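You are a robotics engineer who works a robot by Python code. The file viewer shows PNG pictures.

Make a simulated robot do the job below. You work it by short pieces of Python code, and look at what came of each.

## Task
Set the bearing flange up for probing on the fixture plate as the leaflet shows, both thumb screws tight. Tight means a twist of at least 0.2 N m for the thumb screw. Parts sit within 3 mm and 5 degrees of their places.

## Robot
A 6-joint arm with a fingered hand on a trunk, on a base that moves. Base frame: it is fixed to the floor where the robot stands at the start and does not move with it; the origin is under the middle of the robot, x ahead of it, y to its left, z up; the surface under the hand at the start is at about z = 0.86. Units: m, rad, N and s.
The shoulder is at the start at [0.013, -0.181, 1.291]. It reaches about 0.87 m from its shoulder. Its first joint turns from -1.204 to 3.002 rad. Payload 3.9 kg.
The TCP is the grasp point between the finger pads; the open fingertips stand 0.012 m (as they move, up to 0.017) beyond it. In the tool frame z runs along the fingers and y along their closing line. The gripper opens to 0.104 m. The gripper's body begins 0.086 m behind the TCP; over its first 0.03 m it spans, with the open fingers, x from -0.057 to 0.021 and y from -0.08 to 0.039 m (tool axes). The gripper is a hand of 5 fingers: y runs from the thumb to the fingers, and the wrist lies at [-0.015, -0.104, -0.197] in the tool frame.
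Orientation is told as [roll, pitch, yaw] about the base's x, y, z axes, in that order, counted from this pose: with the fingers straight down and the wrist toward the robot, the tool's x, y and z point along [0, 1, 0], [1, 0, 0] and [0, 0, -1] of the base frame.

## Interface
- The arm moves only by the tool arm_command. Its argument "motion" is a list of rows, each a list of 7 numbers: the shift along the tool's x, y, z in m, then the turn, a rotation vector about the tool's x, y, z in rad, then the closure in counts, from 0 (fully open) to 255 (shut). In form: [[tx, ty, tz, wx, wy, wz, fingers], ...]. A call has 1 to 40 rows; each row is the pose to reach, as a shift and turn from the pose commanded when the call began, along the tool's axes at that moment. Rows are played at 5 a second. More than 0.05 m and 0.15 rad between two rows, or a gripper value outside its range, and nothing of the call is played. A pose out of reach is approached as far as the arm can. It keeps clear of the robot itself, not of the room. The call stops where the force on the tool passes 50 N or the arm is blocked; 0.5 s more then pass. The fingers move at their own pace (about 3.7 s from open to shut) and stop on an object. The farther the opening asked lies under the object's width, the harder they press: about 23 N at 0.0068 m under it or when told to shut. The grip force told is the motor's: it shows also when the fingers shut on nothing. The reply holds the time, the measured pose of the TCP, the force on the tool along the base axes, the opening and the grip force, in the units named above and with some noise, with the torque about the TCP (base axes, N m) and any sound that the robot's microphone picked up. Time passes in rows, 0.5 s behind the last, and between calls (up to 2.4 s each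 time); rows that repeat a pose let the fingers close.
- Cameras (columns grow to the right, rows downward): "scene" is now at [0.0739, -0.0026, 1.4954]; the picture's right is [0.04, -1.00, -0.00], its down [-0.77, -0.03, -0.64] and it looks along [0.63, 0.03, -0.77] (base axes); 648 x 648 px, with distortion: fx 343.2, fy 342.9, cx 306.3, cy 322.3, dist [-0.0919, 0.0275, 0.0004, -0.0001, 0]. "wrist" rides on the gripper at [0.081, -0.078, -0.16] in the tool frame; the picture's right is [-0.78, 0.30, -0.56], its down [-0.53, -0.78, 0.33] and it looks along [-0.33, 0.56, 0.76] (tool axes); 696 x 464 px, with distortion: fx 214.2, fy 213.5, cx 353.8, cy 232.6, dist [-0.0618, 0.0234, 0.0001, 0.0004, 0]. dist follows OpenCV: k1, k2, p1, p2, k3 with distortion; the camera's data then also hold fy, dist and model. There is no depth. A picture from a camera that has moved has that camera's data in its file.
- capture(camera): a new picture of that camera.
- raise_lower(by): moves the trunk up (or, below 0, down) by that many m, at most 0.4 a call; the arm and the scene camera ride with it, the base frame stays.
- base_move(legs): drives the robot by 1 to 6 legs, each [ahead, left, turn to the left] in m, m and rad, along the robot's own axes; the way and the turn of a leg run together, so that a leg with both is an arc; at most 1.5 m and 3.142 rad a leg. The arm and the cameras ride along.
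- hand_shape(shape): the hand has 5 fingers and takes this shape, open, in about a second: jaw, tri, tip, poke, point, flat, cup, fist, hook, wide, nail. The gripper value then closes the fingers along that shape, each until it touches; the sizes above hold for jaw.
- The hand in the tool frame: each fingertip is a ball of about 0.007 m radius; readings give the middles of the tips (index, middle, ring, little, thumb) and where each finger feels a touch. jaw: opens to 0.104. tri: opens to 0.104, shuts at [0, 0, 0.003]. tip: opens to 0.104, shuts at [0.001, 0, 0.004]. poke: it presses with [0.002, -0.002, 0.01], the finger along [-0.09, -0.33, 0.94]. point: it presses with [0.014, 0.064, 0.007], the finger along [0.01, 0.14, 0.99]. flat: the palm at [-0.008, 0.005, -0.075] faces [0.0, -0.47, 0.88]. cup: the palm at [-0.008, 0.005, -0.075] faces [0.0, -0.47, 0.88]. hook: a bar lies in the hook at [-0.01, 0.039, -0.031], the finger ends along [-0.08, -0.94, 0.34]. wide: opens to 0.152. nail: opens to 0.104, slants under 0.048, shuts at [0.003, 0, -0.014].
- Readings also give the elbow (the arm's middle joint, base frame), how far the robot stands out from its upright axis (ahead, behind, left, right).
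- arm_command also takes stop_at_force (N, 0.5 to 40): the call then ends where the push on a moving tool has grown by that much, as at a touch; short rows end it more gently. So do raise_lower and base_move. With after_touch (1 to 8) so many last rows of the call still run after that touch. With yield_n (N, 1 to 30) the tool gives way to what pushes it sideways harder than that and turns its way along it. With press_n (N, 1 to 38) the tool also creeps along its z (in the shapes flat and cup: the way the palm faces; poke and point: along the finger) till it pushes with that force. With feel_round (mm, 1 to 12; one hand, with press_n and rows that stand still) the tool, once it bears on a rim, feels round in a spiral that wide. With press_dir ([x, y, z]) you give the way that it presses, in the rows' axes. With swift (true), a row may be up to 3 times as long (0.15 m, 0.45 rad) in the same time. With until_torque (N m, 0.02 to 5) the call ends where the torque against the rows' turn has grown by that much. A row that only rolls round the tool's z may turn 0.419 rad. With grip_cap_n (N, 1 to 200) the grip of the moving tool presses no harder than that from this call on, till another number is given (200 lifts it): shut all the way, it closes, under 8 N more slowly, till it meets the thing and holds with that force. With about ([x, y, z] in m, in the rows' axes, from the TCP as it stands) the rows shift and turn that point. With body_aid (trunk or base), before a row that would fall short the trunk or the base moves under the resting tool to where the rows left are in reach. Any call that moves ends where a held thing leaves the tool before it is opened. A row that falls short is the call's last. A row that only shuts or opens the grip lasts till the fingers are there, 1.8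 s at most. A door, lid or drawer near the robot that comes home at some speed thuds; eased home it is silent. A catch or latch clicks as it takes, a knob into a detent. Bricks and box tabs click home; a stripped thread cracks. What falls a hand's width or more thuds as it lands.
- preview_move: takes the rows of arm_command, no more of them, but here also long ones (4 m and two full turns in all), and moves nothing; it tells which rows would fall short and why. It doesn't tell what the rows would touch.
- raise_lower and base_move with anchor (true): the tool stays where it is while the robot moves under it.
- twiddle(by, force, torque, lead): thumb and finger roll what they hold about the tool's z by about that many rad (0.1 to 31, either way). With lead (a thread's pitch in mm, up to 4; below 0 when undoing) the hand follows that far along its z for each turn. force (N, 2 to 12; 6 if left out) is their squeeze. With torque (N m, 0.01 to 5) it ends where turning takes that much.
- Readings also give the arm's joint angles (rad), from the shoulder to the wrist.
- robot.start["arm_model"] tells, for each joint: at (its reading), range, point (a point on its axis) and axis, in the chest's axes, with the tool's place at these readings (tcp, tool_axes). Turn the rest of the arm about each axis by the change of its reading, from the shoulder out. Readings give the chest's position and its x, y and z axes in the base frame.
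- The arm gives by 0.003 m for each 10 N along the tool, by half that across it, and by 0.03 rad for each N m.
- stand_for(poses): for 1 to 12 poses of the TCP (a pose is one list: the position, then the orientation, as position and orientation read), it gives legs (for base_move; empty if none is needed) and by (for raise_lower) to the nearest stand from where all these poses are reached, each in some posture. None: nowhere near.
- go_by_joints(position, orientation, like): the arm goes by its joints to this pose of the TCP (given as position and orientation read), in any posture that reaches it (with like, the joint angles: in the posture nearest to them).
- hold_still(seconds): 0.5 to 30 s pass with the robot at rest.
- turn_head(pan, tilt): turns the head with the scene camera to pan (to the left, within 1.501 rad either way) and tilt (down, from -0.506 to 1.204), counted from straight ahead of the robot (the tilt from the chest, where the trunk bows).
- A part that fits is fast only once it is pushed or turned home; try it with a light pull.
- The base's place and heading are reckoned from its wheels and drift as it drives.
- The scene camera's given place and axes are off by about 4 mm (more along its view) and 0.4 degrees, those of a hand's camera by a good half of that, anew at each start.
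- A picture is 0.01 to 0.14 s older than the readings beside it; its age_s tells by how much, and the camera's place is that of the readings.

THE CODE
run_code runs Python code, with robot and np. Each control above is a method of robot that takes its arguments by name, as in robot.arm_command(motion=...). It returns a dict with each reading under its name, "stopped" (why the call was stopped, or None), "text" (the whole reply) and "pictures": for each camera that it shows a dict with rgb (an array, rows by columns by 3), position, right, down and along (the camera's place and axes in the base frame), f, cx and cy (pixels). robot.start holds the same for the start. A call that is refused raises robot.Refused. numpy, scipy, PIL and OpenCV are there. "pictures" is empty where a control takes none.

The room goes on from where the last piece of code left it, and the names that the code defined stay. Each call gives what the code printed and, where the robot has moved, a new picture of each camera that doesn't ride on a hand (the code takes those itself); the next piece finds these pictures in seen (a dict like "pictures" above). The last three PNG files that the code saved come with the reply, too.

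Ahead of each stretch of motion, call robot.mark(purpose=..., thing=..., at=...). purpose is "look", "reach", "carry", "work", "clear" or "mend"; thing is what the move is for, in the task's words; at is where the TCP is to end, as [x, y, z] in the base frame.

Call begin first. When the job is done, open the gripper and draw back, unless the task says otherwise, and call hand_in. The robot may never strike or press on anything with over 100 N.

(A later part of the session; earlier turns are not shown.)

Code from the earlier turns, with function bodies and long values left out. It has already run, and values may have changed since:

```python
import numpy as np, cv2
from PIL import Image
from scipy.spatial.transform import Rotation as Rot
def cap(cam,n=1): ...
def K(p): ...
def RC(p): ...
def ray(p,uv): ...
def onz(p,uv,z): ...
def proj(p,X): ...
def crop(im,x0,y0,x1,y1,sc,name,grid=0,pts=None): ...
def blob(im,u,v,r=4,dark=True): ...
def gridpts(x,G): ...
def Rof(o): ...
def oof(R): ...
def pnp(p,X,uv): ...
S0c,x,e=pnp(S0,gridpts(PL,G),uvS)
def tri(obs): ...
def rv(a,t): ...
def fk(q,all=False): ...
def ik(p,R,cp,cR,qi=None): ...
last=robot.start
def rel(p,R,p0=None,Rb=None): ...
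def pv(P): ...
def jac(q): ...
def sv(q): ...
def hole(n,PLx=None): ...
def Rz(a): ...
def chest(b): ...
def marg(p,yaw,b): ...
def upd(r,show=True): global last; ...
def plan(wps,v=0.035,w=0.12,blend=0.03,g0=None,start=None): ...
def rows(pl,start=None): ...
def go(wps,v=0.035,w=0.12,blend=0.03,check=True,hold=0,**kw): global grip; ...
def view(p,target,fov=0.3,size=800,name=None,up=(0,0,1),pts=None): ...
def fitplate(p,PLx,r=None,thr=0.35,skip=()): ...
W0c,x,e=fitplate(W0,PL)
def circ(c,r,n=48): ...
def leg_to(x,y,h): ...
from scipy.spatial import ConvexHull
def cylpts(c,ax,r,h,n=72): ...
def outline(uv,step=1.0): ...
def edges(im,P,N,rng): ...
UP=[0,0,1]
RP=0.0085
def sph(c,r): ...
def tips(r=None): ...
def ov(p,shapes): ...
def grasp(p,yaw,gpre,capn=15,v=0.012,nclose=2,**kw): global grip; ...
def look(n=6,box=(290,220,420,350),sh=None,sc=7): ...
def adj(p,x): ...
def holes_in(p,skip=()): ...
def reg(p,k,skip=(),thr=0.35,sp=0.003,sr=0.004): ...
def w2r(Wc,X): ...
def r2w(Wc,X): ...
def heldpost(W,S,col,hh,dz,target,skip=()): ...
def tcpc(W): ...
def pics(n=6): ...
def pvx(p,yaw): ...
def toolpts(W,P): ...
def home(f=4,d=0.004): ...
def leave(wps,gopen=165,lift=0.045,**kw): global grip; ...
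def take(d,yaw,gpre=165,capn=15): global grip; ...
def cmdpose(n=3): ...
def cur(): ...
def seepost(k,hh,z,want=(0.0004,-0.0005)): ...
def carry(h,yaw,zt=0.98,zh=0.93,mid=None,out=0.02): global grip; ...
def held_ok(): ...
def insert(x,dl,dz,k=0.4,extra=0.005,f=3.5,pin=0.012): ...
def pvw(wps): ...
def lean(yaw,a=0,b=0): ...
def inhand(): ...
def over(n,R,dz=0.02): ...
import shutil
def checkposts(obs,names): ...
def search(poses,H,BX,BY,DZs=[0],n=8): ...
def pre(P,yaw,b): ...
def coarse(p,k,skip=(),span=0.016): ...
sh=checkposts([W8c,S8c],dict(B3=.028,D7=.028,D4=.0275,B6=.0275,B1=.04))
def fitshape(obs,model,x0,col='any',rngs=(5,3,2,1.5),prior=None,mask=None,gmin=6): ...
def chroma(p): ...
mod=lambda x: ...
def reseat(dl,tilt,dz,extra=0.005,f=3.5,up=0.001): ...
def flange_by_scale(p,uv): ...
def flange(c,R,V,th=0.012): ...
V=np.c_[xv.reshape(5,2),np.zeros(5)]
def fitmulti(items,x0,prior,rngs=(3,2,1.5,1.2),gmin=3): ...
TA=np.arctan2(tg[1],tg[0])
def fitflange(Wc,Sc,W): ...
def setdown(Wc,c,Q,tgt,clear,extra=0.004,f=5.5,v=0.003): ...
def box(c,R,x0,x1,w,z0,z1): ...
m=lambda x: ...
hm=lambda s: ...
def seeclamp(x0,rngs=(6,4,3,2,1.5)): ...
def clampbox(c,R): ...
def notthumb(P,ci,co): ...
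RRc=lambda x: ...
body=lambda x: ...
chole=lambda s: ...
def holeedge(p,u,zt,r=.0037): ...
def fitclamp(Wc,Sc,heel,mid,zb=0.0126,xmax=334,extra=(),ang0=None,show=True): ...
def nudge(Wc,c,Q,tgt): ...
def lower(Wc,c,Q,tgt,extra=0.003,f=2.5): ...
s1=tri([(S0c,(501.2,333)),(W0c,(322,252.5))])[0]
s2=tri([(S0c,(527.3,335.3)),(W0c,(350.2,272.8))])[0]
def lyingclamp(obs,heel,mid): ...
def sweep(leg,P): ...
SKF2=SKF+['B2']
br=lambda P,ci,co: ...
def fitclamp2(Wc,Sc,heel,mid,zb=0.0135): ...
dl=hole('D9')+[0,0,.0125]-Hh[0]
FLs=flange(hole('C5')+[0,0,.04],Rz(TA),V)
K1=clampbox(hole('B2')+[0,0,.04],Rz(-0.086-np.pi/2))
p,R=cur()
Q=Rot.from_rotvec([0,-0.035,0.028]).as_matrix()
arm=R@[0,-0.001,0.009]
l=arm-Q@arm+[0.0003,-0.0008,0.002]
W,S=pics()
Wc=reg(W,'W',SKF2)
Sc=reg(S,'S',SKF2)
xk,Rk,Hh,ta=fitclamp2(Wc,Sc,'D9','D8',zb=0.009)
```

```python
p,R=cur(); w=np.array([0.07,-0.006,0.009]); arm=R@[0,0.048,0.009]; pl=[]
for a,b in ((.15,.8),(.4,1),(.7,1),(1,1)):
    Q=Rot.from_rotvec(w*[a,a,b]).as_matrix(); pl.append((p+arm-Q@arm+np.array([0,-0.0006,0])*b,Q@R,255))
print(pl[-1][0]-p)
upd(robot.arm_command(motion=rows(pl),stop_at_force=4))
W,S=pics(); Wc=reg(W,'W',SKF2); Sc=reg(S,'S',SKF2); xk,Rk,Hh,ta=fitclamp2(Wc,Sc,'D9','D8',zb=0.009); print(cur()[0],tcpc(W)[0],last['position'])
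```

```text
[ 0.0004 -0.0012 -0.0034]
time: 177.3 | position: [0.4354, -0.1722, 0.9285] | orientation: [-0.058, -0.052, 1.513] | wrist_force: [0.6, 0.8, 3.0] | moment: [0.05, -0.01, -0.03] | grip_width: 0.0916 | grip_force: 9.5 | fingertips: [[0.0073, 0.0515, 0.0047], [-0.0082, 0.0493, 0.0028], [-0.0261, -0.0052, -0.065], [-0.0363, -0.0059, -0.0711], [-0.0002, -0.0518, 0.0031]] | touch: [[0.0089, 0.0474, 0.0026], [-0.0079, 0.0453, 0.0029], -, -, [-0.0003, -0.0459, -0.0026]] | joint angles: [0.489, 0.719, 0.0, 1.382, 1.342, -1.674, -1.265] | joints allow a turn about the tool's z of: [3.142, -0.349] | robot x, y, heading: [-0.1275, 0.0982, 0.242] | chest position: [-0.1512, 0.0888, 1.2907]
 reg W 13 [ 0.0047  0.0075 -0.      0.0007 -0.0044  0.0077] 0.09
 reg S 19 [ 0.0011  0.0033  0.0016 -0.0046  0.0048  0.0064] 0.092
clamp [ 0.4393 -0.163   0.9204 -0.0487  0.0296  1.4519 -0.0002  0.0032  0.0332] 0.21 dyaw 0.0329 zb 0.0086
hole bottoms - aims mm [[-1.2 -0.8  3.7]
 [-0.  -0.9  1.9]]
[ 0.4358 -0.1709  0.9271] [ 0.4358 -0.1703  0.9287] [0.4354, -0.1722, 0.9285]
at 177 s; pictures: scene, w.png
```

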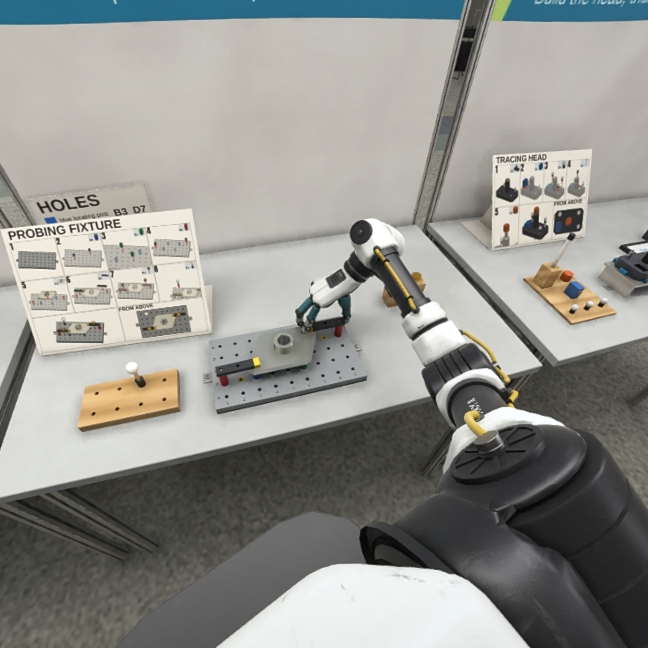

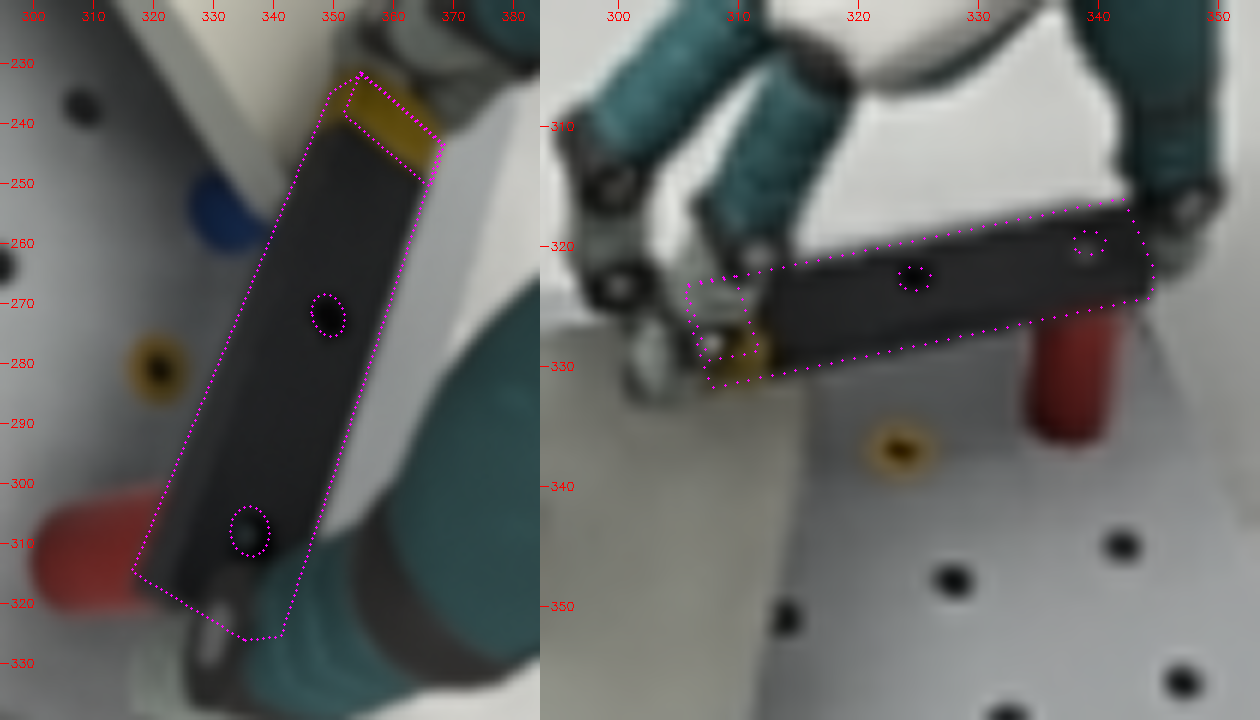

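```python
p,R=cur()
robot.mark(purpose='clear',thing='second clamp',at=[p[0],p[1],0.985])
pl=[(p+[0,0,.001],R,0),(p+[0,0,.001],R,0)]
upd(robot.arm_command(motion=rows(pl))); grip=0
assert last['grip_width']>0.096 and last['grip_force']<2
p,R=cur()
go([(p+[0,0,.018],R,0),([p[0],p[1],0.985],1.3,0)],v=0.016,blend=0.008)
W,S=pics(); Wc=reg(W,'W',SKF2); Sc=reg(S,'S',SKF2); xk1=lyingclamp([Wc,Sc],'B1','B2'); shutil.copy('w.png','w0.png'); xk2=lyingclamp([Wc,Sc],'D9','D8'); WK3,SK3=Wc,Sc
```

```text
time: 178.1 | position: [0.4358, -0.1727, 0.9286] | orientation: [-0.056, -0.05, 1.512] | wrist_force: [0.5, 0.3, 0.8] | moment: [0.0, 0.01, -0.02] | grip_width: 0.0967 | grip_force: 0.1 | fingertips: [[0.0073, 0.055, 0.0045], [-0.0078, 0.0604, 0.0041], [-0.0247, -0.0054, -0.063], [-0.037, -0.0073, -0.0678], [0.0, -0.0591, 0.0014]] | joint angles: [0.49, 0.719, 0.0, 1.382, 1.34, -1.676, -1.264] | joints allow a turn about the tool's z of: [3.142, -0.349] | robot x, y, heading: [-0.1275, 0.0982, 0.242] | chest position: [-0.1507, 0.0886, 1.2907]
time: 180.0 | position: [0.4367, -0.1709, 0.986] | orientation: [0.004, 0.0, 1.301] | wrist_force: [0.3, -0.3, 0.0] | moment: [0.01, 0.0, 0.01] | grip_width: 0.1035 | grip_force: 0.0 | fingertips: [[0.0082, 0.0577, 0.0028], [-0.0074, 0.0592, 0.0043], [-0.0249, -0.0068, -0.0554], [-0.0378, -0.0083, -0.0624], [0.0, -0.0591, 0.0014]] | joint angles: [0.501, 0.782, 0.0, 1.541, 1.333, -1.679, -0.911] | joints allow a turn about the tool's z of: [2.618, -0.349] | robot x, y, heading: [-0.1275, 0.0983, 0.242] | chest position: [-0.1508, 0.0885, 1.2907]
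 reg W 17 [ 0.0061  0.0075  0.0006  0.003  -0.0006  0.0062] 0.13
 reg S 19 [ 0.0008  0.0041  0.0011 -0.0056  0.0043  0.0059] 0.082
clamp [ 0.388   0.0533  0.9198  0.0106  0.0001 -1.6523  0.0001  0.0034] 0.23 dyaw -0.0045
hole bottoms - aims mm [[0.2 0.2 1.7]
 [0.3 0.2 1.3]]
clamp [ 0.4397 -0.1632  0.92    0.017  -0.0043  1.4733  0.0001  0.0036] 0.29 dyaw 0.0115
hole bottoms - aims mm [[-0.  -1.   0.9]
 [ 0.3 -1.1  1.5]]
at 180 s; pictures: scene, w0.png, w.png
```

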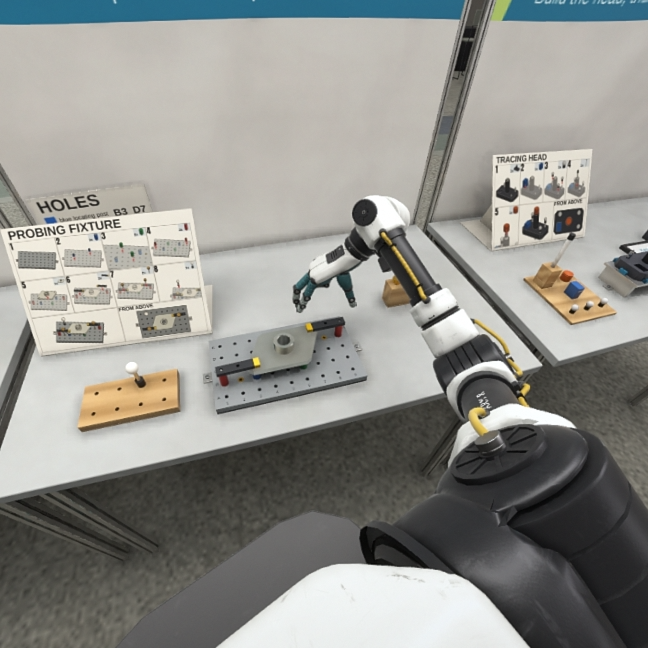

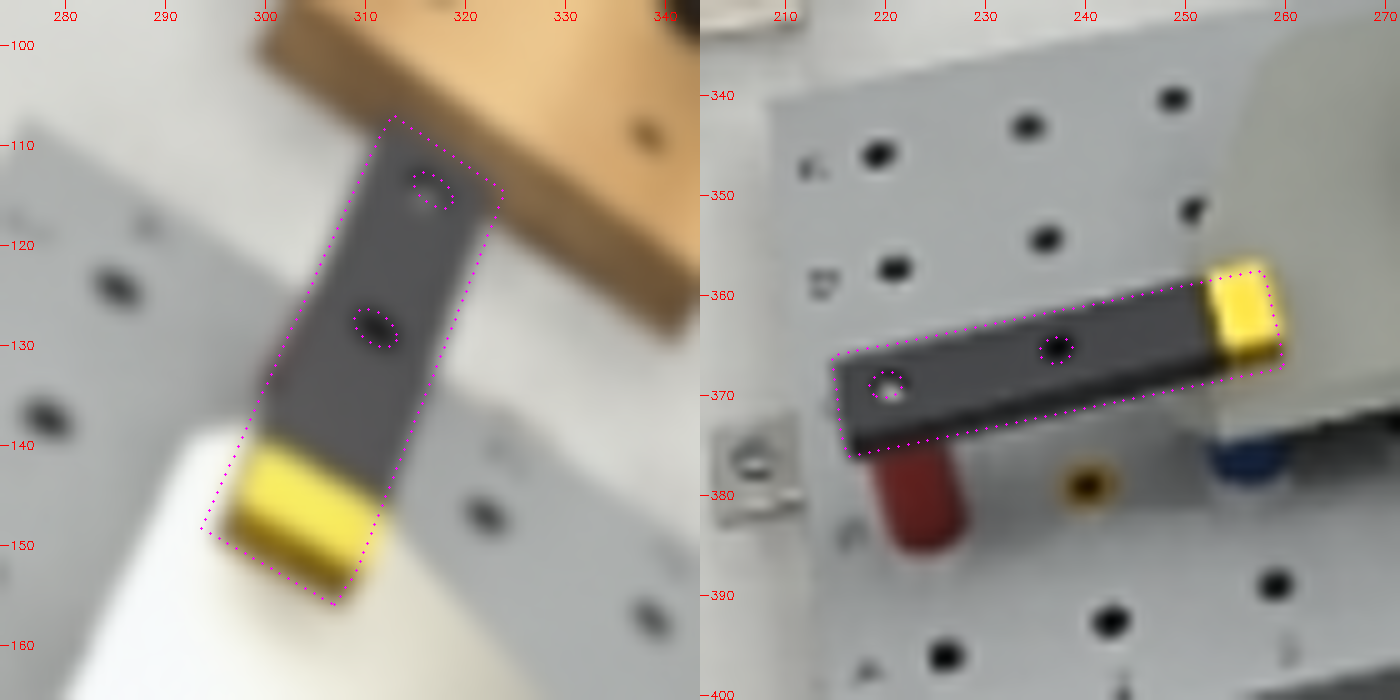

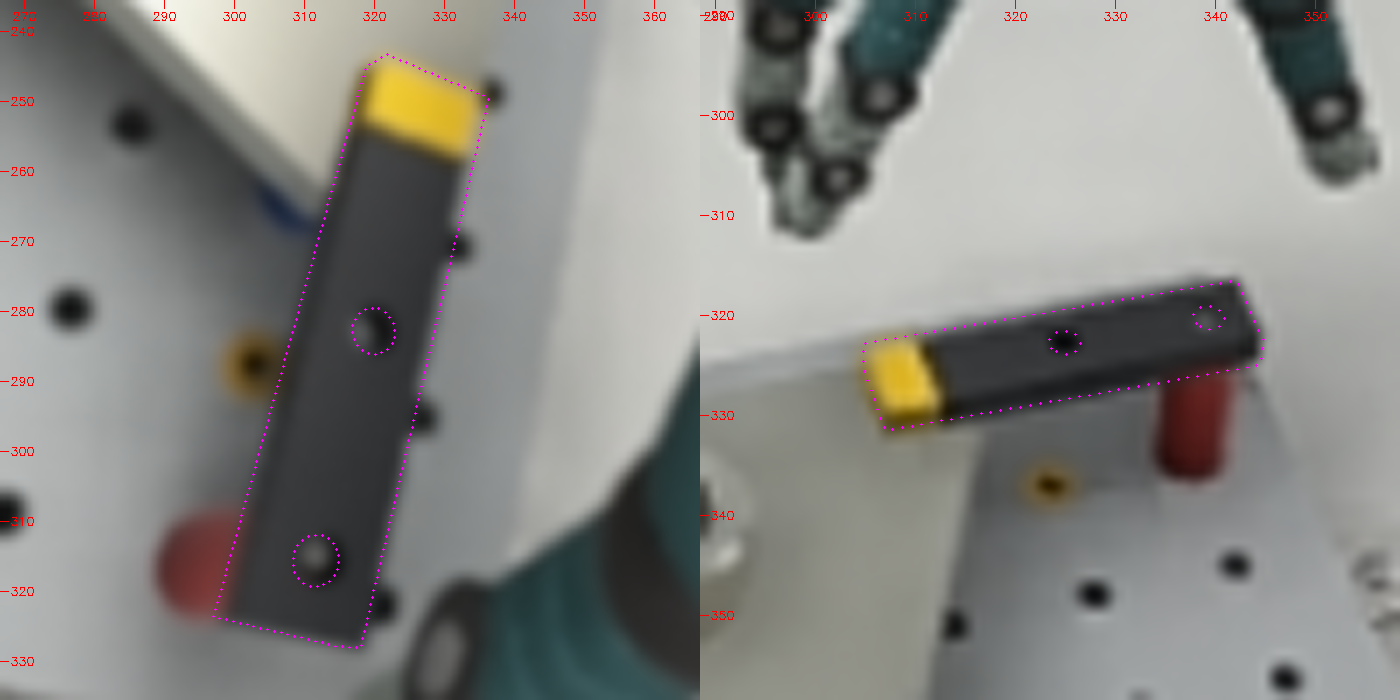

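```python
a1=w2r(Wc,s1); a2=w2r(Wc,s2); print(a1,a2); OFF=w2r(Wc,hole('D8'))-hole('D8'); print(OFF)
p,R=cur(); d8r=hole('D8')+OFF; b2r=w2r(Wc,hole('B2'))
for yaw in (-0.7,-0.5,-0.3):
    print(yaw,pvx(a2,yaw),pvx(a2+[0,0,.08],yaw),pvw([([a2[0],a2[1],.98],yaw),(a2,yaw),(a2+[0,0,.085],yaw),([d8r[0],d8r[1],1.025],0.9),([d8r[0],d8r[1],.93],0.9)]))
print(pvx([b2r[0],b2r[1],1.015],1.0),pvx([b2r[0],b2r[1],.935],1.0),pvw([([d8r[0],d8r[1],1.025],0.5),([b2r[0],b2r[1],1.02],1.0),([b2r[0],b2r[1],.93],1.0)]))
robot.mark(purpose='reach',thing='thumb screw',at=[a2[0],a2[1],0.9425])
upd(robot.hand_shape(shape='tip'))
go([([a2[0],a2[1],0.99],-0.45,150),([a2[0],a2[1],0.966],-0.45,150)],blend=0.02,w=0.13)
W,S=pics(); p,R=cur(); pa=(tcpc(W)[0]+last['position'])*0.4+0.2*p; Wa=adj(W,np.r_[pa-tcpc(W)[0],0,0,0])
crop(W['rgb'],250,200,420,370,6,'w.png',10,ov(Wa,[cylpts(a-[0,0,.0115],UP,.012,.0115) for a in (a1,a2)]))
```

```text
[ 0.5051 -0.4035  0.943 ] [ 0.4996 -0.4586  0.9443]
[-0.0059 -0.0089 -0.0008]
-0.7 (array([ 0.55,  0.82,  0.98,  0.34, -1.12,  0.58]), np.float64(0.0), np.float64(-0.062)) (array([ 0.62,  0.89,  1.11,  0.39, -1.31,  0.57]), np.float64(0.0), np.float64(-0.061)) ok
-0.5 (array([ 0.53,  0.87,  0.99,  0.52, -1.06,  0.36]), np.float64(0.0), np.float64(-0.059)) (array([ 0.58,  0.95,  1.12,  0.56, -1.24,  0.38]), np.float64(0.0), np.float64(-0.057)) ok
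-0.3 (array([ 0.54,  0.9 ,  0.96,  0.7 , -1.03,  0.08]), np.float64(0.0), np.float64(-0.053)) (array([ 0.58,  0.99,  1.09,  0.73, -1.2 ,  0.14]), np.float64(0.0), np.float64(-0.052)) ok
(array([ 0.46,  0.1 ,  2.04,  0.57, -1.92, -0.42]), np.float64(0.0), np.float64(-0.089)) (array([ 0.32,  0.09,  1.93,  0.52, -1.71, -0.55]), np.float64(0.0), np.float64(-0.107)) ok
time: 180.9 | position: [0.4366, -0.1707, 0.9857] | orientation: [0.004, 0.0, 1.301] | wrist_force: [0.5, 0.4, 0.4] | moment: [0.0, -0.02, -0.02] | grip_width: 0.0965 | grip_force: 0.0 | fingertips: [[0.0016, 0.0586, 0.0012], [-0.0091, -0.0042, -0.0451], [-0.0249, -0.0068, -0.0554], [-0.0378, -0.0083, -0.0624], [0.0, -0.0591, 0.0014]] | joint angles: [0.499, 0.78, 0.0, 1.541, 1.333, -1.679, -0.911] | robot x, y, heading: [-0.1275, 0.0983, 0.242] | chest position: [-0.1508, 0.0886, 1.2907]
time: 185.2 | position: [0.4979, -0.4587, 0.9683] | orientation: [0.001, 0.005, -0.45] | wrist_force: [-1.0, -0.1, -0.1] | moment: [-0.02, 0.0, -0.01] | grip_width: 0.0437 | grip_force: 0.1 | fingertips: [[0.0009, 0.0288, 0.0036], [-0.0092, -0.0038, -0.0462], [-0.0249, -0.0068, -0.0554], [-0.0357, -0.0084, -0.0616], [0.0004, -0.0296, 0.0034]] | joint angles: [0.515, 0.913, 0.0, 1.068, 0.581, -1.121, 0.326] | joints allow a turn about the tool's z of: [1.047, -0.524] | robot x, y, heading: [-0.1275, 0.0983, 0.242] | chest position: [-0.1513, 0.0886, 1.2909]
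at 185 s; pictures: scene, w.png
```

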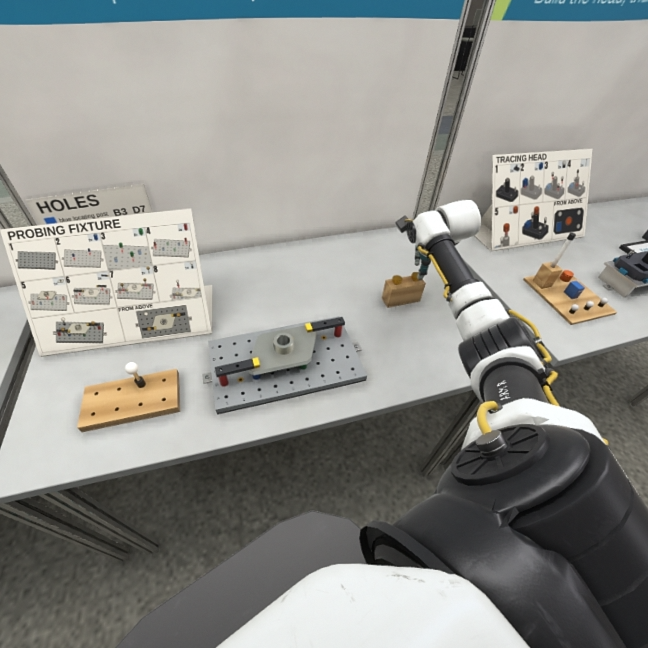

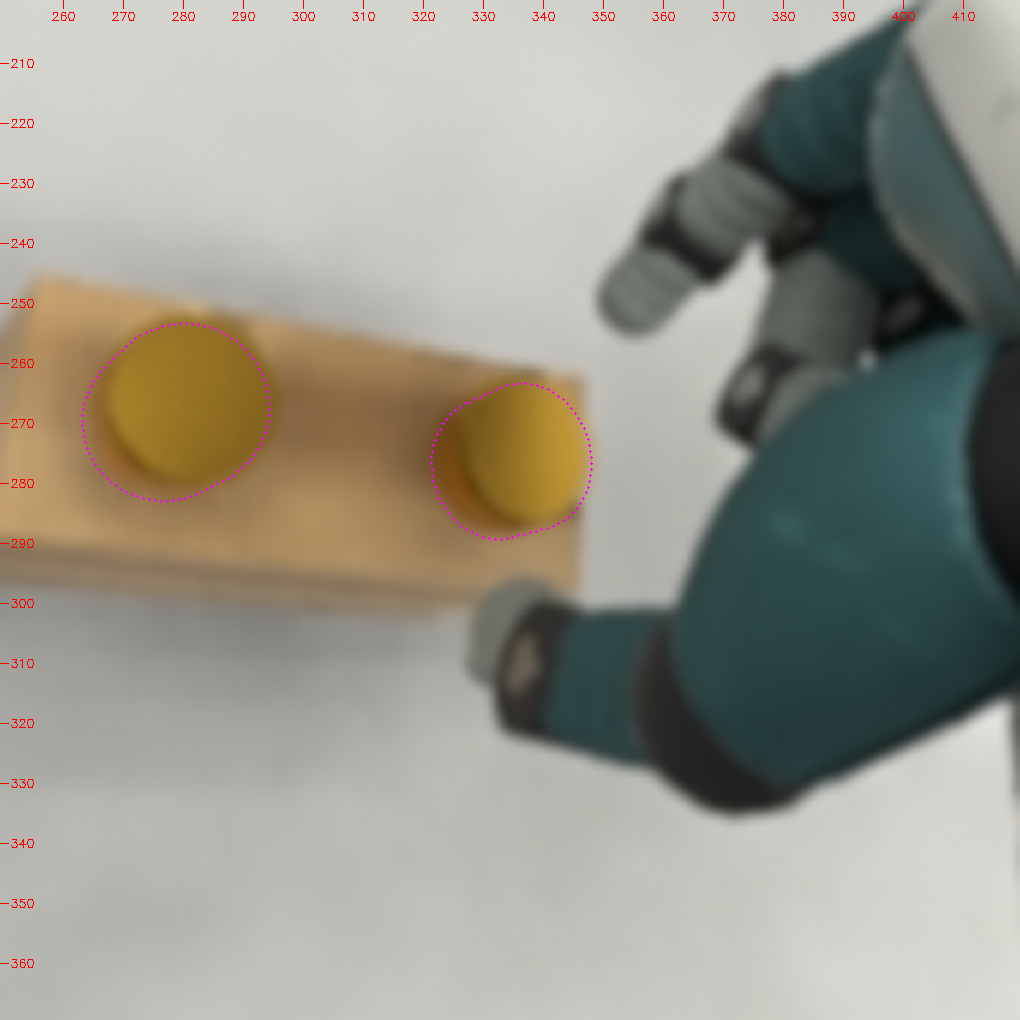

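```python
def brass(p):
    q=dict(p); im=p['rgb']; c=np.clip((im[...,0]-im[...,2])/(im[...,0]+im[...,2]+10),0,1)*300; q['rgb']=np.stack([c,c,c],-1); return q
Wc=reg(W,'W',SKF2); Sc=reg(S,'S',SKF2)
kn=lambda x:cylpts([x[0],x[1],x[2]-x[4]],UP,x[3],x[4]); ins=lambda P,ci,co:ci[:,0]>co[:,0]+20
KN=[];sh=[]
for s in (s1,s2):
    x,e,D=fitmulti([(brass(Wc),kn,1,ins),(brass(Sc),kn,1,ins),(brass(S0c),kn,1,ins),(brass(W0c),kn,1,ins)],[*s,.012,.011],[.005,.005,.003,.001,.002]); print(x,e,w2r(Wc,x[:3])+pa-tcpc(W)[0]); KN.append(x); sh.append(kn(x))
print(p,pa,tcpc(W)[0])
a=crop(W['rgb'],255,235,365,305,7,'w.png',10,ov(Wc,sh)); b=crop(S['rgb'],385,260,430,295,14,'w.png',10,ov(Sc,sh)); Image.fromarray(np.hstack([a,b])).save('w.png')
```

```text
Traceback (most recent call last):
  File "code78", line 4, in <module>
    Wc=reg(W,'W',SKF2); Sc=reg(S,'S',SKF2)
  File "code19", line 28, in reg
    X=gridpts(PL,Gs)
  File "code3", line 22, in gridpts
    P=np.array([cx,cy])+pit*((G[:,0:1]-4)*ec+(G[:,1:2]-2)*er)
                              ~^^^^^^^
IndexError: too many indices for array: array is 1-dimensional, but 2 were indexed
at 185 s; pictures: none, as the robot has not moved
```

```python
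YW=0.0065
def o2w(X): return hole('D8')+Rz(YW)@(np.array(X)-hole('D8')-OFF)
def w2o(X): return hole('D8')+OFF+Rz(-YW)@(np.array(X)-hole('D8'))
OFF=np.array([-0.0055,-0.0085,-0.0003])
def camw(W): return adj(W,np.r_[o2w(W['position'])-W['position'],0,0,YW])
Ww=camw(Wa); Sc=reg(S,'S',SKF2)
kn=lambda x:cylpts([x[0],x[1],x[2]-x[4]],UP,x[3],x[4]); ins=lambda P,ci,co:ci[:,0]>co[:,0]+20
KN=[];sh=[]
for s in (s1,s2):
    x,e,D=fitmulti([(brass(Sc),kn,1,ins),(brass(S0c),kn,1,ins),(brass(W0c),kn,1,ins)],[*s,.012,.011],[.005,.005,.003,.001,.002]); print(x,e,w2o(x[:3]))
    x,e,D=fitmulti([(brass(Ww),kn,1,ins)],[*s[:2],.9435,.012,.011],[.005,.005,.0001,.001,.002]); print('   wrist',x,e,w2o(x[:3])); KN.append(x); sh.append(kn(x))
print(p,pa,tcpc(W)[0])
a=crop(W['rgb'],255,235,365,305,7,'w.png',10,ov(Ww,sh)); b=crop(S['rgb'],385,260,430,295,14,'w.png',10,ov(Sc,sh)); Image.fromarray(np.hstack([a,b])).save('w.png')
```

```text
reg S 19 [ 0.0011  0.0041  0.0015 -0.0058  0.0049  0.0063] 0.084
[ 0.5135 -0.3957  0.9417  0.0115  0.0096] 0.24317105708271924 [ 0.5065 -0.4047  0.9414]
   wrist [ 0.5133 -0.3955  0.9435  0.0119  0.0092] 0.19071402428954798 [ 0.5063 -0.4045  0.9432]
[ 0.5075 -0.4503  0.9435  0.0115  0.0099] 0.3290753421298547 [ 0.5002 -0.4592  0.9432]
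   wrist [ 0.5083 -0.4501  0.9435  0.0119  0.0102] 0.367216551236055 [ 0.501  -0.4591  0.9432]
[ 0.4996 -0.4588  0.9654] [ 0.4991 -0.4592  0.9669] [ 0.5001 -0.4599  0.9662]
at 185 s; pictures: w.png
```

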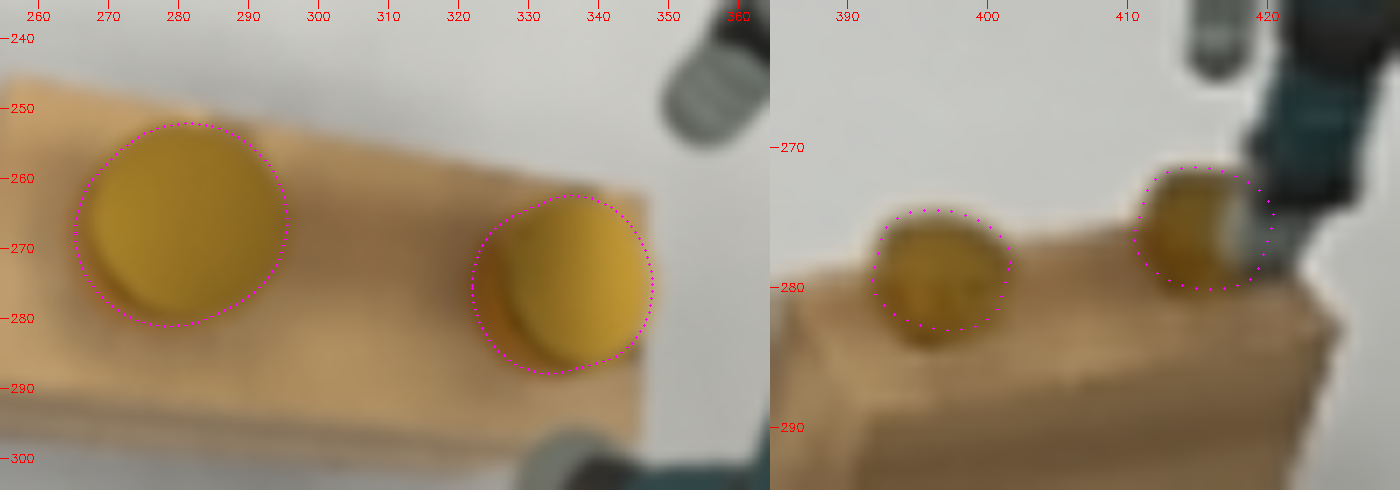

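```python
d=np.array([0.5011,-0.4594,0.9405])-p-R@[0.0005,-0.0012,0]; print(d)
zg=take(d,-0.45,gpre=150,capn=8); print(zg,cur()[0])
W,S=pics(); WS1=W; Sc=reg(S,'S',SKF2)
a=crop(W['rgb'],310,235,400,315,7,'w.png',10); b=crop(S['rgb'],390,255,430,295,14,'w.png',10); Image.fromarray(np.hstack([a,b])).save('w.png')
```

```text
[ 0.0024 -0.0016 -0.0249]
time: 188.7 | position: [0.501, -0.4594, 0.9419] | orientation: [0.001, 0.003, -0.451] | wrist_force: [2.2, 0.1, 0.5] | mean force: [0.7, -0.14, 0.11] | moment: [0.01, 0.01, 0.01] | grip_width: 0.0229 | grip_force: 8.3 | fingertips: [[-0.0004, 0.0169, 0.0047], [-0.0081, -0.0032, -0.0552], [-0.0251, -0.0062, -0.0629], [-0.0359, -0.007, -0.0676], [0.0001, -0.019, 0.0032]] | touch: [[-0.001, 0.0128, 0.0038], -, -, -, [-0.0001, -0.0135, 0.0014]] | joint angles: [0.532, 0.873, 0.0, 0.99, 0.553, -1.058, 0.293] | joints allow a turn about the tool's z of: [1.047, -0.524] | robot x, y, heading: [-0.1275, 0.0983, 0.242] | chest position: [-0.1509, 0.0886, 1.2909]
0.9412321684932389 [ 0.5019 -0.4602  0.9406]
 reg S 19 [ 0.0009  0.0045  0.0014 -0.0062  0.0045  0.0061] 0.086
at 189 s; pictures: scene, w.png
```

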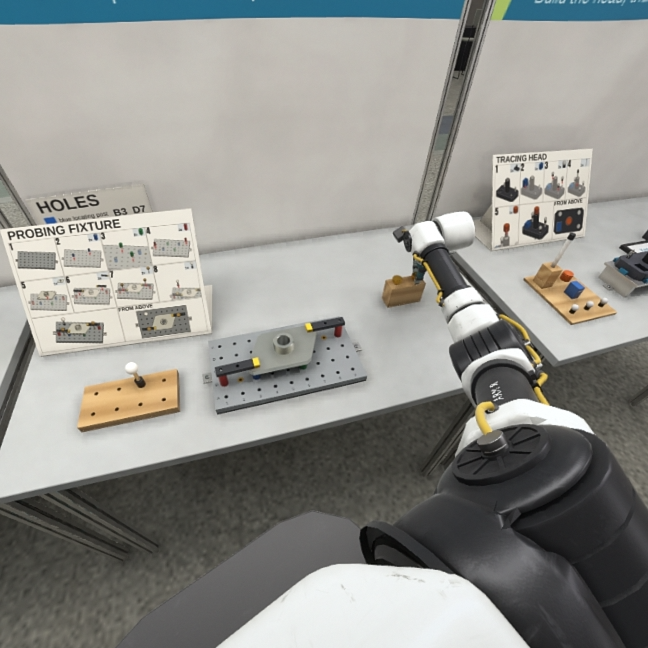

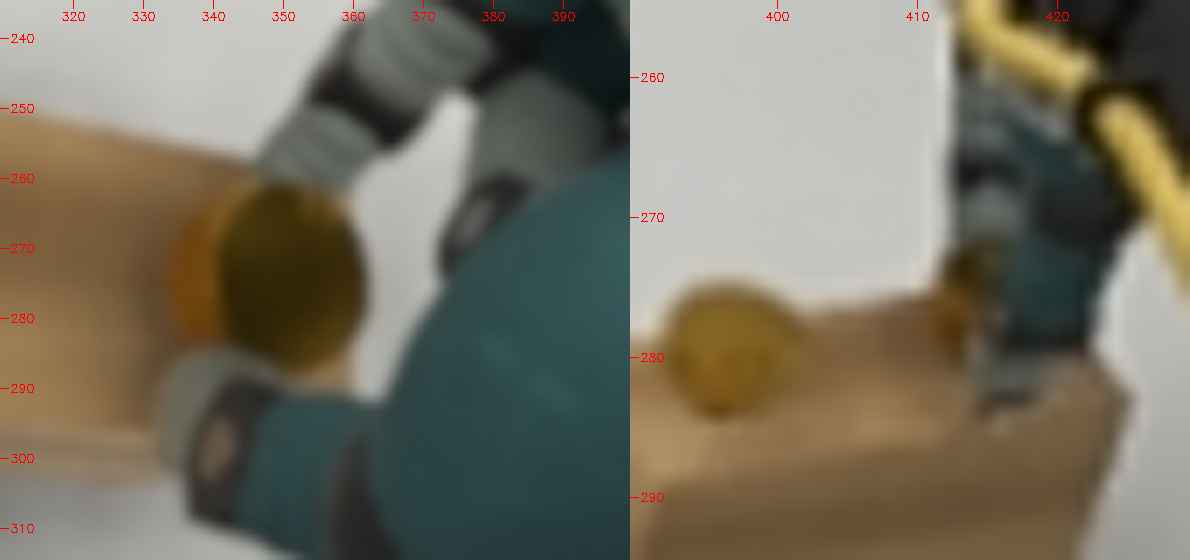

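```python
d8r=w2o(hole('D8'))
robot.mark(purpose='carry',thing='thumb screw',at=[d8r[0],d8r[1],0.95])
p,R=cur()
go([([p[0],p[1],1.02],R,255)],v=0.011)
W,S=pics(); Sc=reg(S,'S',SKF2); WS2,SS2=W,Sc
t=o2w(tcpc(W)[0]); ax=np.array([t-[0,0,z] for z in np.arange(0,.091,.01)])
a=crop(W['rgb'],290,235,390,315,8,'w.png',10,proj(camw(W),ax)); u,v=proj(Sc,t)[0].astype(int); b=crop(S['rgb'],u-30,v-12,u+20,v+52,10,'w.png',10,proj(Sc,ax)); Image.fromarray(np.hstack([a,b])).save('w.png')
```

```text
time: 191.1 | position: [0.5021, -0.4604, 1.0201] | orientation: [0.001, 0.004, -0.45] | wrist_force: [-0.2, -0.5, -0.9] | moment: [0.0, -0.01, -0.02] | grip_width: 0.0225 | grip_force: 7.9 | fingertips: [[-0.0004, 0.0169, 0.0047], [-0.0086, -0.0021, -0.0592], [-0.0251, -0.0053, -0.066], [-0.0366, -0.0042, -0.0712], [0.0001, -0.019, 0.0032]] | touch: [[-0.0014, 0.0121, 0.004], -, -, -, [-0.0006, -0.0143, 0.0028]] | joint angles: [0.588, 0.953, 0.0, 1.119, 0.592, -1.237, 0.318] | joints allow a turn about the tool's z of: [1.222, -0.698] | robot x, y, heading: [-0.1275, 0.0983, 0.242] | chest position: [-0.1511, 0.0884, 1.2909]
 reg S 19 [ 0.0008  0.0042  0.0013 -0.0059  0.0045  0.0063] 0.086
at 191 s; pictures: scene, w.png
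```

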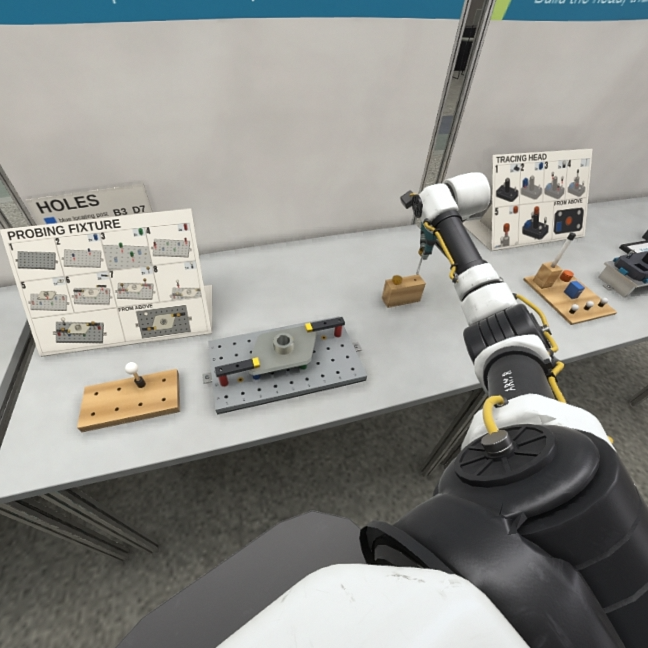

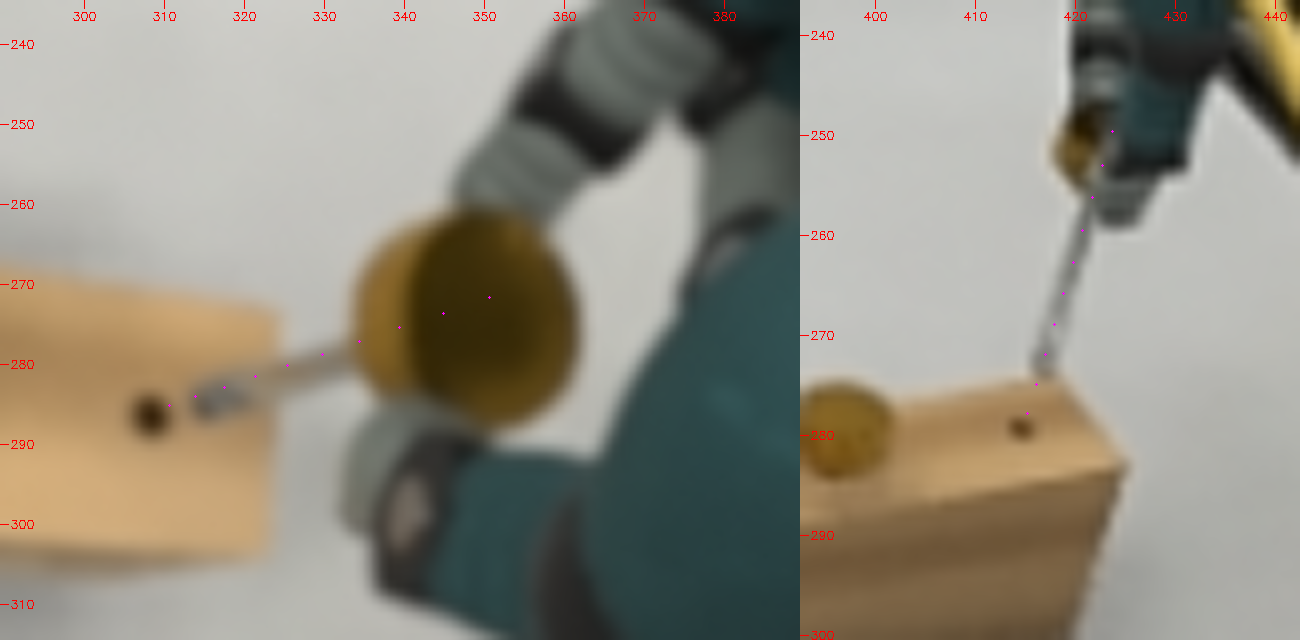

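```python
KH2=xk2[:3]+[0,0,.008]; print(KH2)
Q=Rof([0,0,0.9]); g=w2o(KH2)-Q@[-0.0007,-0.002,0]
go([([0.465,-0.41,1.028],-0.2,255),([g[0],g[1]-.01,1.022],0.86,255),([g[0],g[1],1.013],0.9,255)],v=0.028,w=0.11,blend=0.015)
W,S=pics(10); Wc=reg(W,'W',SKF2); Sc=reg(S,'S',SKF2)
def showscrew(Wc,Sc,pts=None,zc=0.05):
    t=r2w(Wc,tcpc(Wc['raw'])[0])
    a=crop(Wc['rgb'],285,250,375,314,10,'w.png',5,None if pts is None else proj(Wc,pts)); u,v=proj(Sc,t-[0,0,zc])[0].astype(int)
    b=crop(Sc['rgb'],u-22,v-29,u+22,v+35,10,'w.png',5,None if pts is None else proj(Sc,pts)); Image.fromarray(np.hstack([a,b])).save('w.png')
showscrew(Wc,Sc,circ(KH2,.0037,16))
```

```text
[ 0.4397 -0.1632  0.928 ]
time: 194.4 | position: [0.4358, -0.1704, 1.0139] | orientation: [0.002, 0.002, 0.901] | wrist_force: [0.2, 0.4, -1.2] | moment: [-0.05, 0.0, -0.03] | grip_width: 0.0225 | grip_force: 7.6 | fingertips: [[-0.0004, 0.0169, 0.0047], [-0.0086, -0.0021, -0.0592], [-0.0251, -0.0037, -0.0666], [-0.0366, -0.0042, -0.0712], [0.0001, -0.019, 0.0032]] | touch: [[-0.001, 0.0119, 0.004], -, -, -, [-0.0001, -0.0133, 0.0025]] | joint angles: [0.358, 0.897, 0.0, 1.782, 1.246, -1.459, -0.421] | joints allow a turn about the tool's z of: [2.094, -0.698] | robot x, y, heading: [-0.1275, 0.0983, 0.242] | chest position: [-0.1509, 0.0879, 1.2911]
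 reg W 19 [ 0.0059  0.0085 -0.0003 -0.0026 -0.0011  0.008 ] 0.11
 reg S 19 [ 0.0009  0.0037  0.0015 -0.0051  0.0045  0.0063] 0.083
at 194 s; pictures: scene, w.png
```

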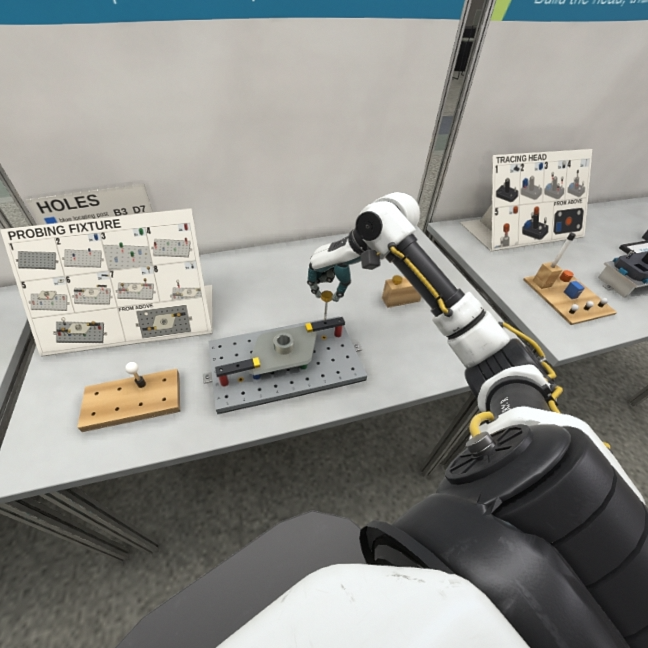

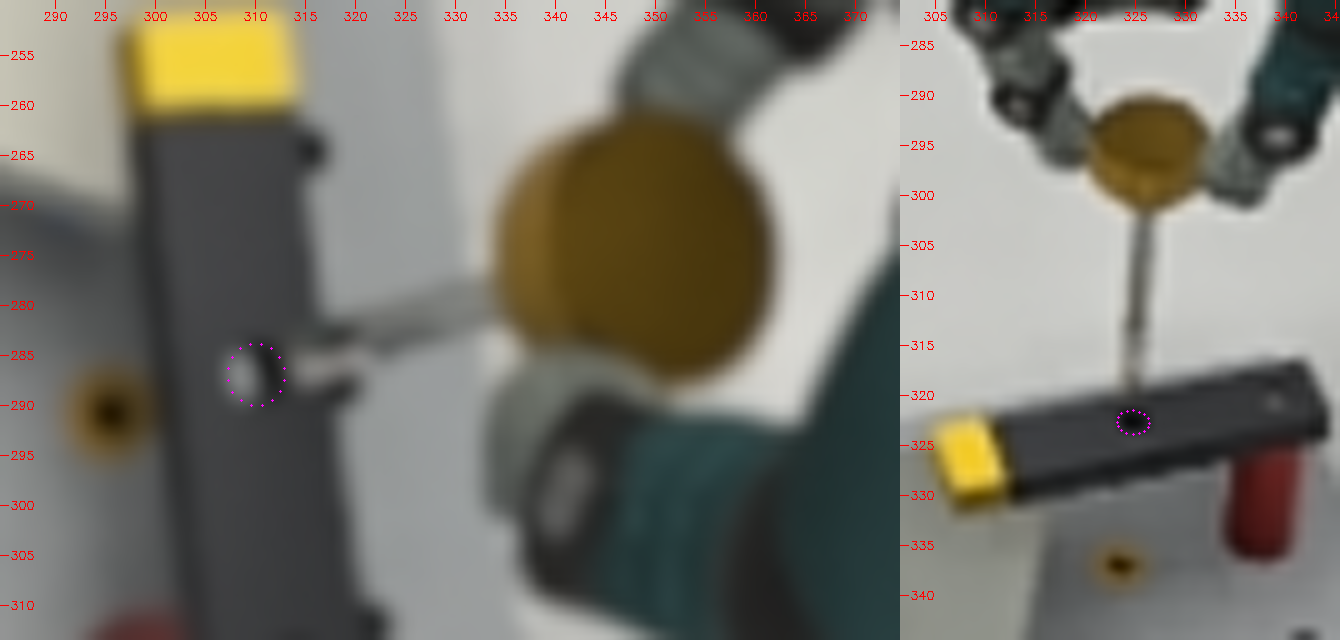

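```python
LS=0.078
def fitscrew(Wc,Sc,KH,th,L=None,free=False):
    pt,Rt=tcpc(Wc['raw']); c=r2w(Wc,pt+Rt@[-.0005,-.002,-.001])
    ax=lambda x:np.array([x[3],x[4],1])/np.linalg.norm([x[3],x[4],1])
    kn=lambda x:cylpts(x[:3]-ax(x)*x[6],ax(x),x[5],x[6])
    sh=lambda x:cylpts(x[:3]-ax(x)*x[8],ax(x),x[7],x[8]-.012,24)
    def outk(p):
        eq=ConvexHull(proj(p,kn(np.r_[c,0,0,.012,.011]))).equations
        return lambda P,ci,co:(P@eq[:,:2].T+eq[:,2]).max(1)>2.5
    it=[(brass(Wc),kn,1,ins),(brass(Sc),kn,1,ins),(Wc,sh,1,outk(Wc)),(Sc,sh,1.5,outk(Sc))]
    x,e,D=fitmulti(it,np.r_[c,0,0,.012,.011,.0027,LS],[.005,.005,.001,.1,.1,.0005,.001,.0003,.002 if free else .0002],rngs=(2,1.5,1.2),gmin=4)
    tip=x[:3]-ax(x)*x[8]
    print('screw',x,round(e,2)); print('tip - clamp hole',((tip-KH)*1000).round(1),' tip - thread',((tip-hole(th))*1000).round(1),' top - thread',((x[:3]-hole(th))*1000).round(1))
    t=r2w(Wc,pt)
    a=crop(Wc['rgb'],285,250,375,314,10,'w.png',5,ov(Wc,[kn(x),sh(x),circ(KH,.0037)])); u,v=proj(Sc,t-[0,0,.05])[0].astype(int)
    b=crop(Sc['rgb'],u-22,v-29,u+22,v+35,10,'w.png',5,ov(Sc,[kn(x),sh(x),circ(KH,.0037)])); Image.fromarray(np.hstack([a,b])).save('w.png')
    return x,tip
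xs,tip=fitscrew(Wc,Sc,KH2,'D8',free=True); print(cur()[0],tcpc(W)[0],last['position'])
print('hole',tri([(Wc,(309.9,286.9)),(Sc,blob(S['rgb'],324.7,322.6,3))]))
print('manual tip',tri([(Wc,(315.7,285.4)),(Sc,(324.6,318.8))]))
```

```text
screw [ 0.4414 -0.1632  1.0154 -0.0069 -0.0002  0.011   0.0101  0.0027  0.0777] 0.21
tip - clamp hole [ 2.2 -0.   9.7]  tip - thread [ 2.6 -1.1 59.2]  top - thread [  2.   -1.1 136.9]
[ 0.4349 -0.1697  1.0128] [ 0.4357 -0.1704  1.0155] [0.4358, -0.1704, 1.0139]
hole (array([ 0.439 , -0.1636,  0.9275]), [array([-0.4,  0.5]), array([-0.3, -0.2])])
manual tip (array([ 0.4423, -0.1632,  0.9385]), [array([ 0. , -0.1]), array([0., 0.])])
at 194 s; pictures: scene, w.png
```

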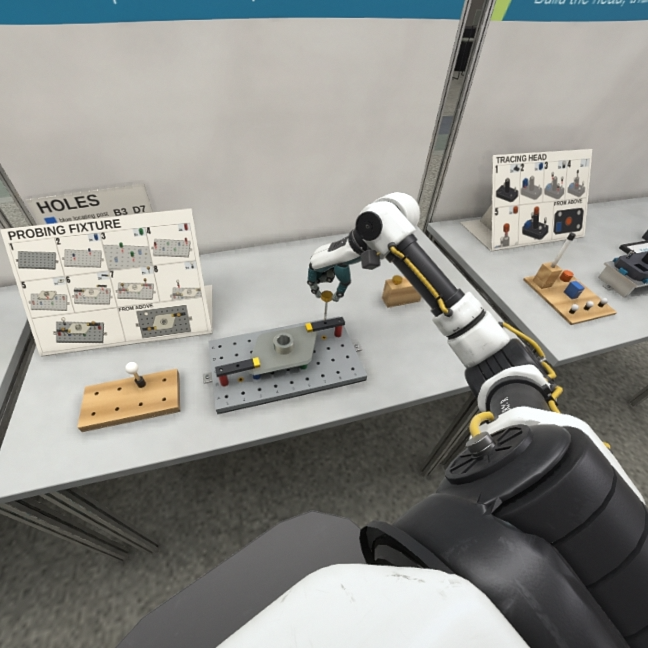

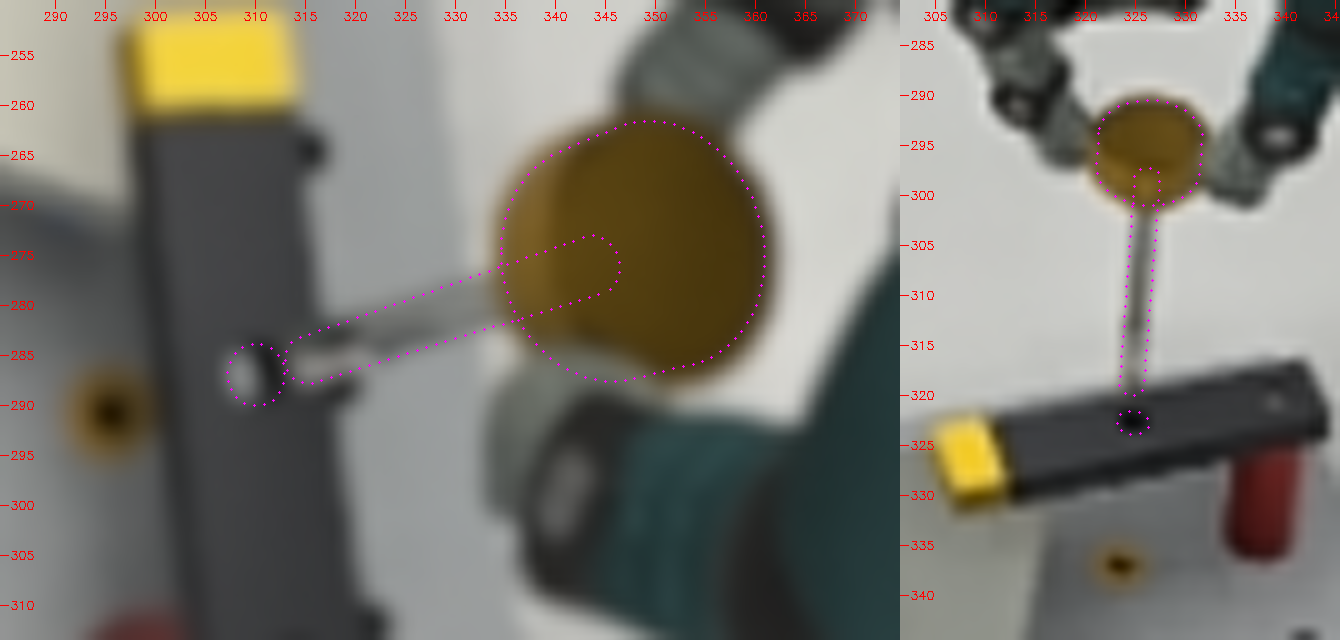

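```python
LS=0.0777
def shift(d,n=3,**kw):
    p,R=cur(); a=np.sin(np.linspace(0,np.pi/2,n+1)[1:])
    return upd(robot.arm_command(motion=rows([(p+np.array(d)*k,R,grip) for k in a]),**kw))
shift([-0.0019,0,-0.006],stop_at_force=2)
W,S=pics(10); Wc=reg(W,'W',SKF2); Sc=reg(S,'S',SKF2); xs,tip=fitscrew(Wc,Sc,KH2,'D8'); print(cur()[0],tcpc(W)[0],last['position'])
```

```text
time: 195.3 | position: [0.433, -0.1688, 1.0073] | orientation: [0.002, 0.001, 0.898] | wrist_force: [-0.8, 0.3, -0.7] | moment: [0.02, 0.02, -0.02] | grip_width: 0.0225 | grip_force: 8.0 | fingertips: [[-0.0004, 0.0169, 0.0047], [-0.0086, -0.0021, -0.0592], [-0.0251, -0.0037, -0.0666], [-0.0366, -0.0042, -0.0712], [0.0001, -0.019, 0.0032]] | touch: [[-0.0005, 0.0119, 0.0033], -, -, -, [-0.0001, -0.0137, 0.0028]] | joint angles: [0.335, 0.899, 0.0, 1.791, 1.244, -1.44, -0.419] | joints allow a turn about the tool's z of: [2.094, -0.698] | robot x, y, heading: [-0.1275, 0.0983, 0.242] | chest position: [-0.1507, 0.0879, 1.2911]
 reg W 19 [ 0.0044  0.0074  0.0014 -0.0022 -0.0026  0.0067] 0.091
 reg S 19 [ 0.0007  0.0037  0.001  -0.0052  0.004   0.0063] 0.084
screw [ 0.4388 -0.1626  1.0084 -0.0055  0.0009  0.011   0.0103  0.0028  0.0777] 0.24
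tip - clamp hole [-0.4  0.5  2.7]  tip - thread [-0.1 -0.6 52.2]  top - thread [ -0.5  -0.5 129.9]
[ 0.433  -0.1697  1.0068] [ 0.4345 -0.1686  1.0066] [0.433, -0.1688, 1.0073]
at 195 s; pictures: scene, w.png
```

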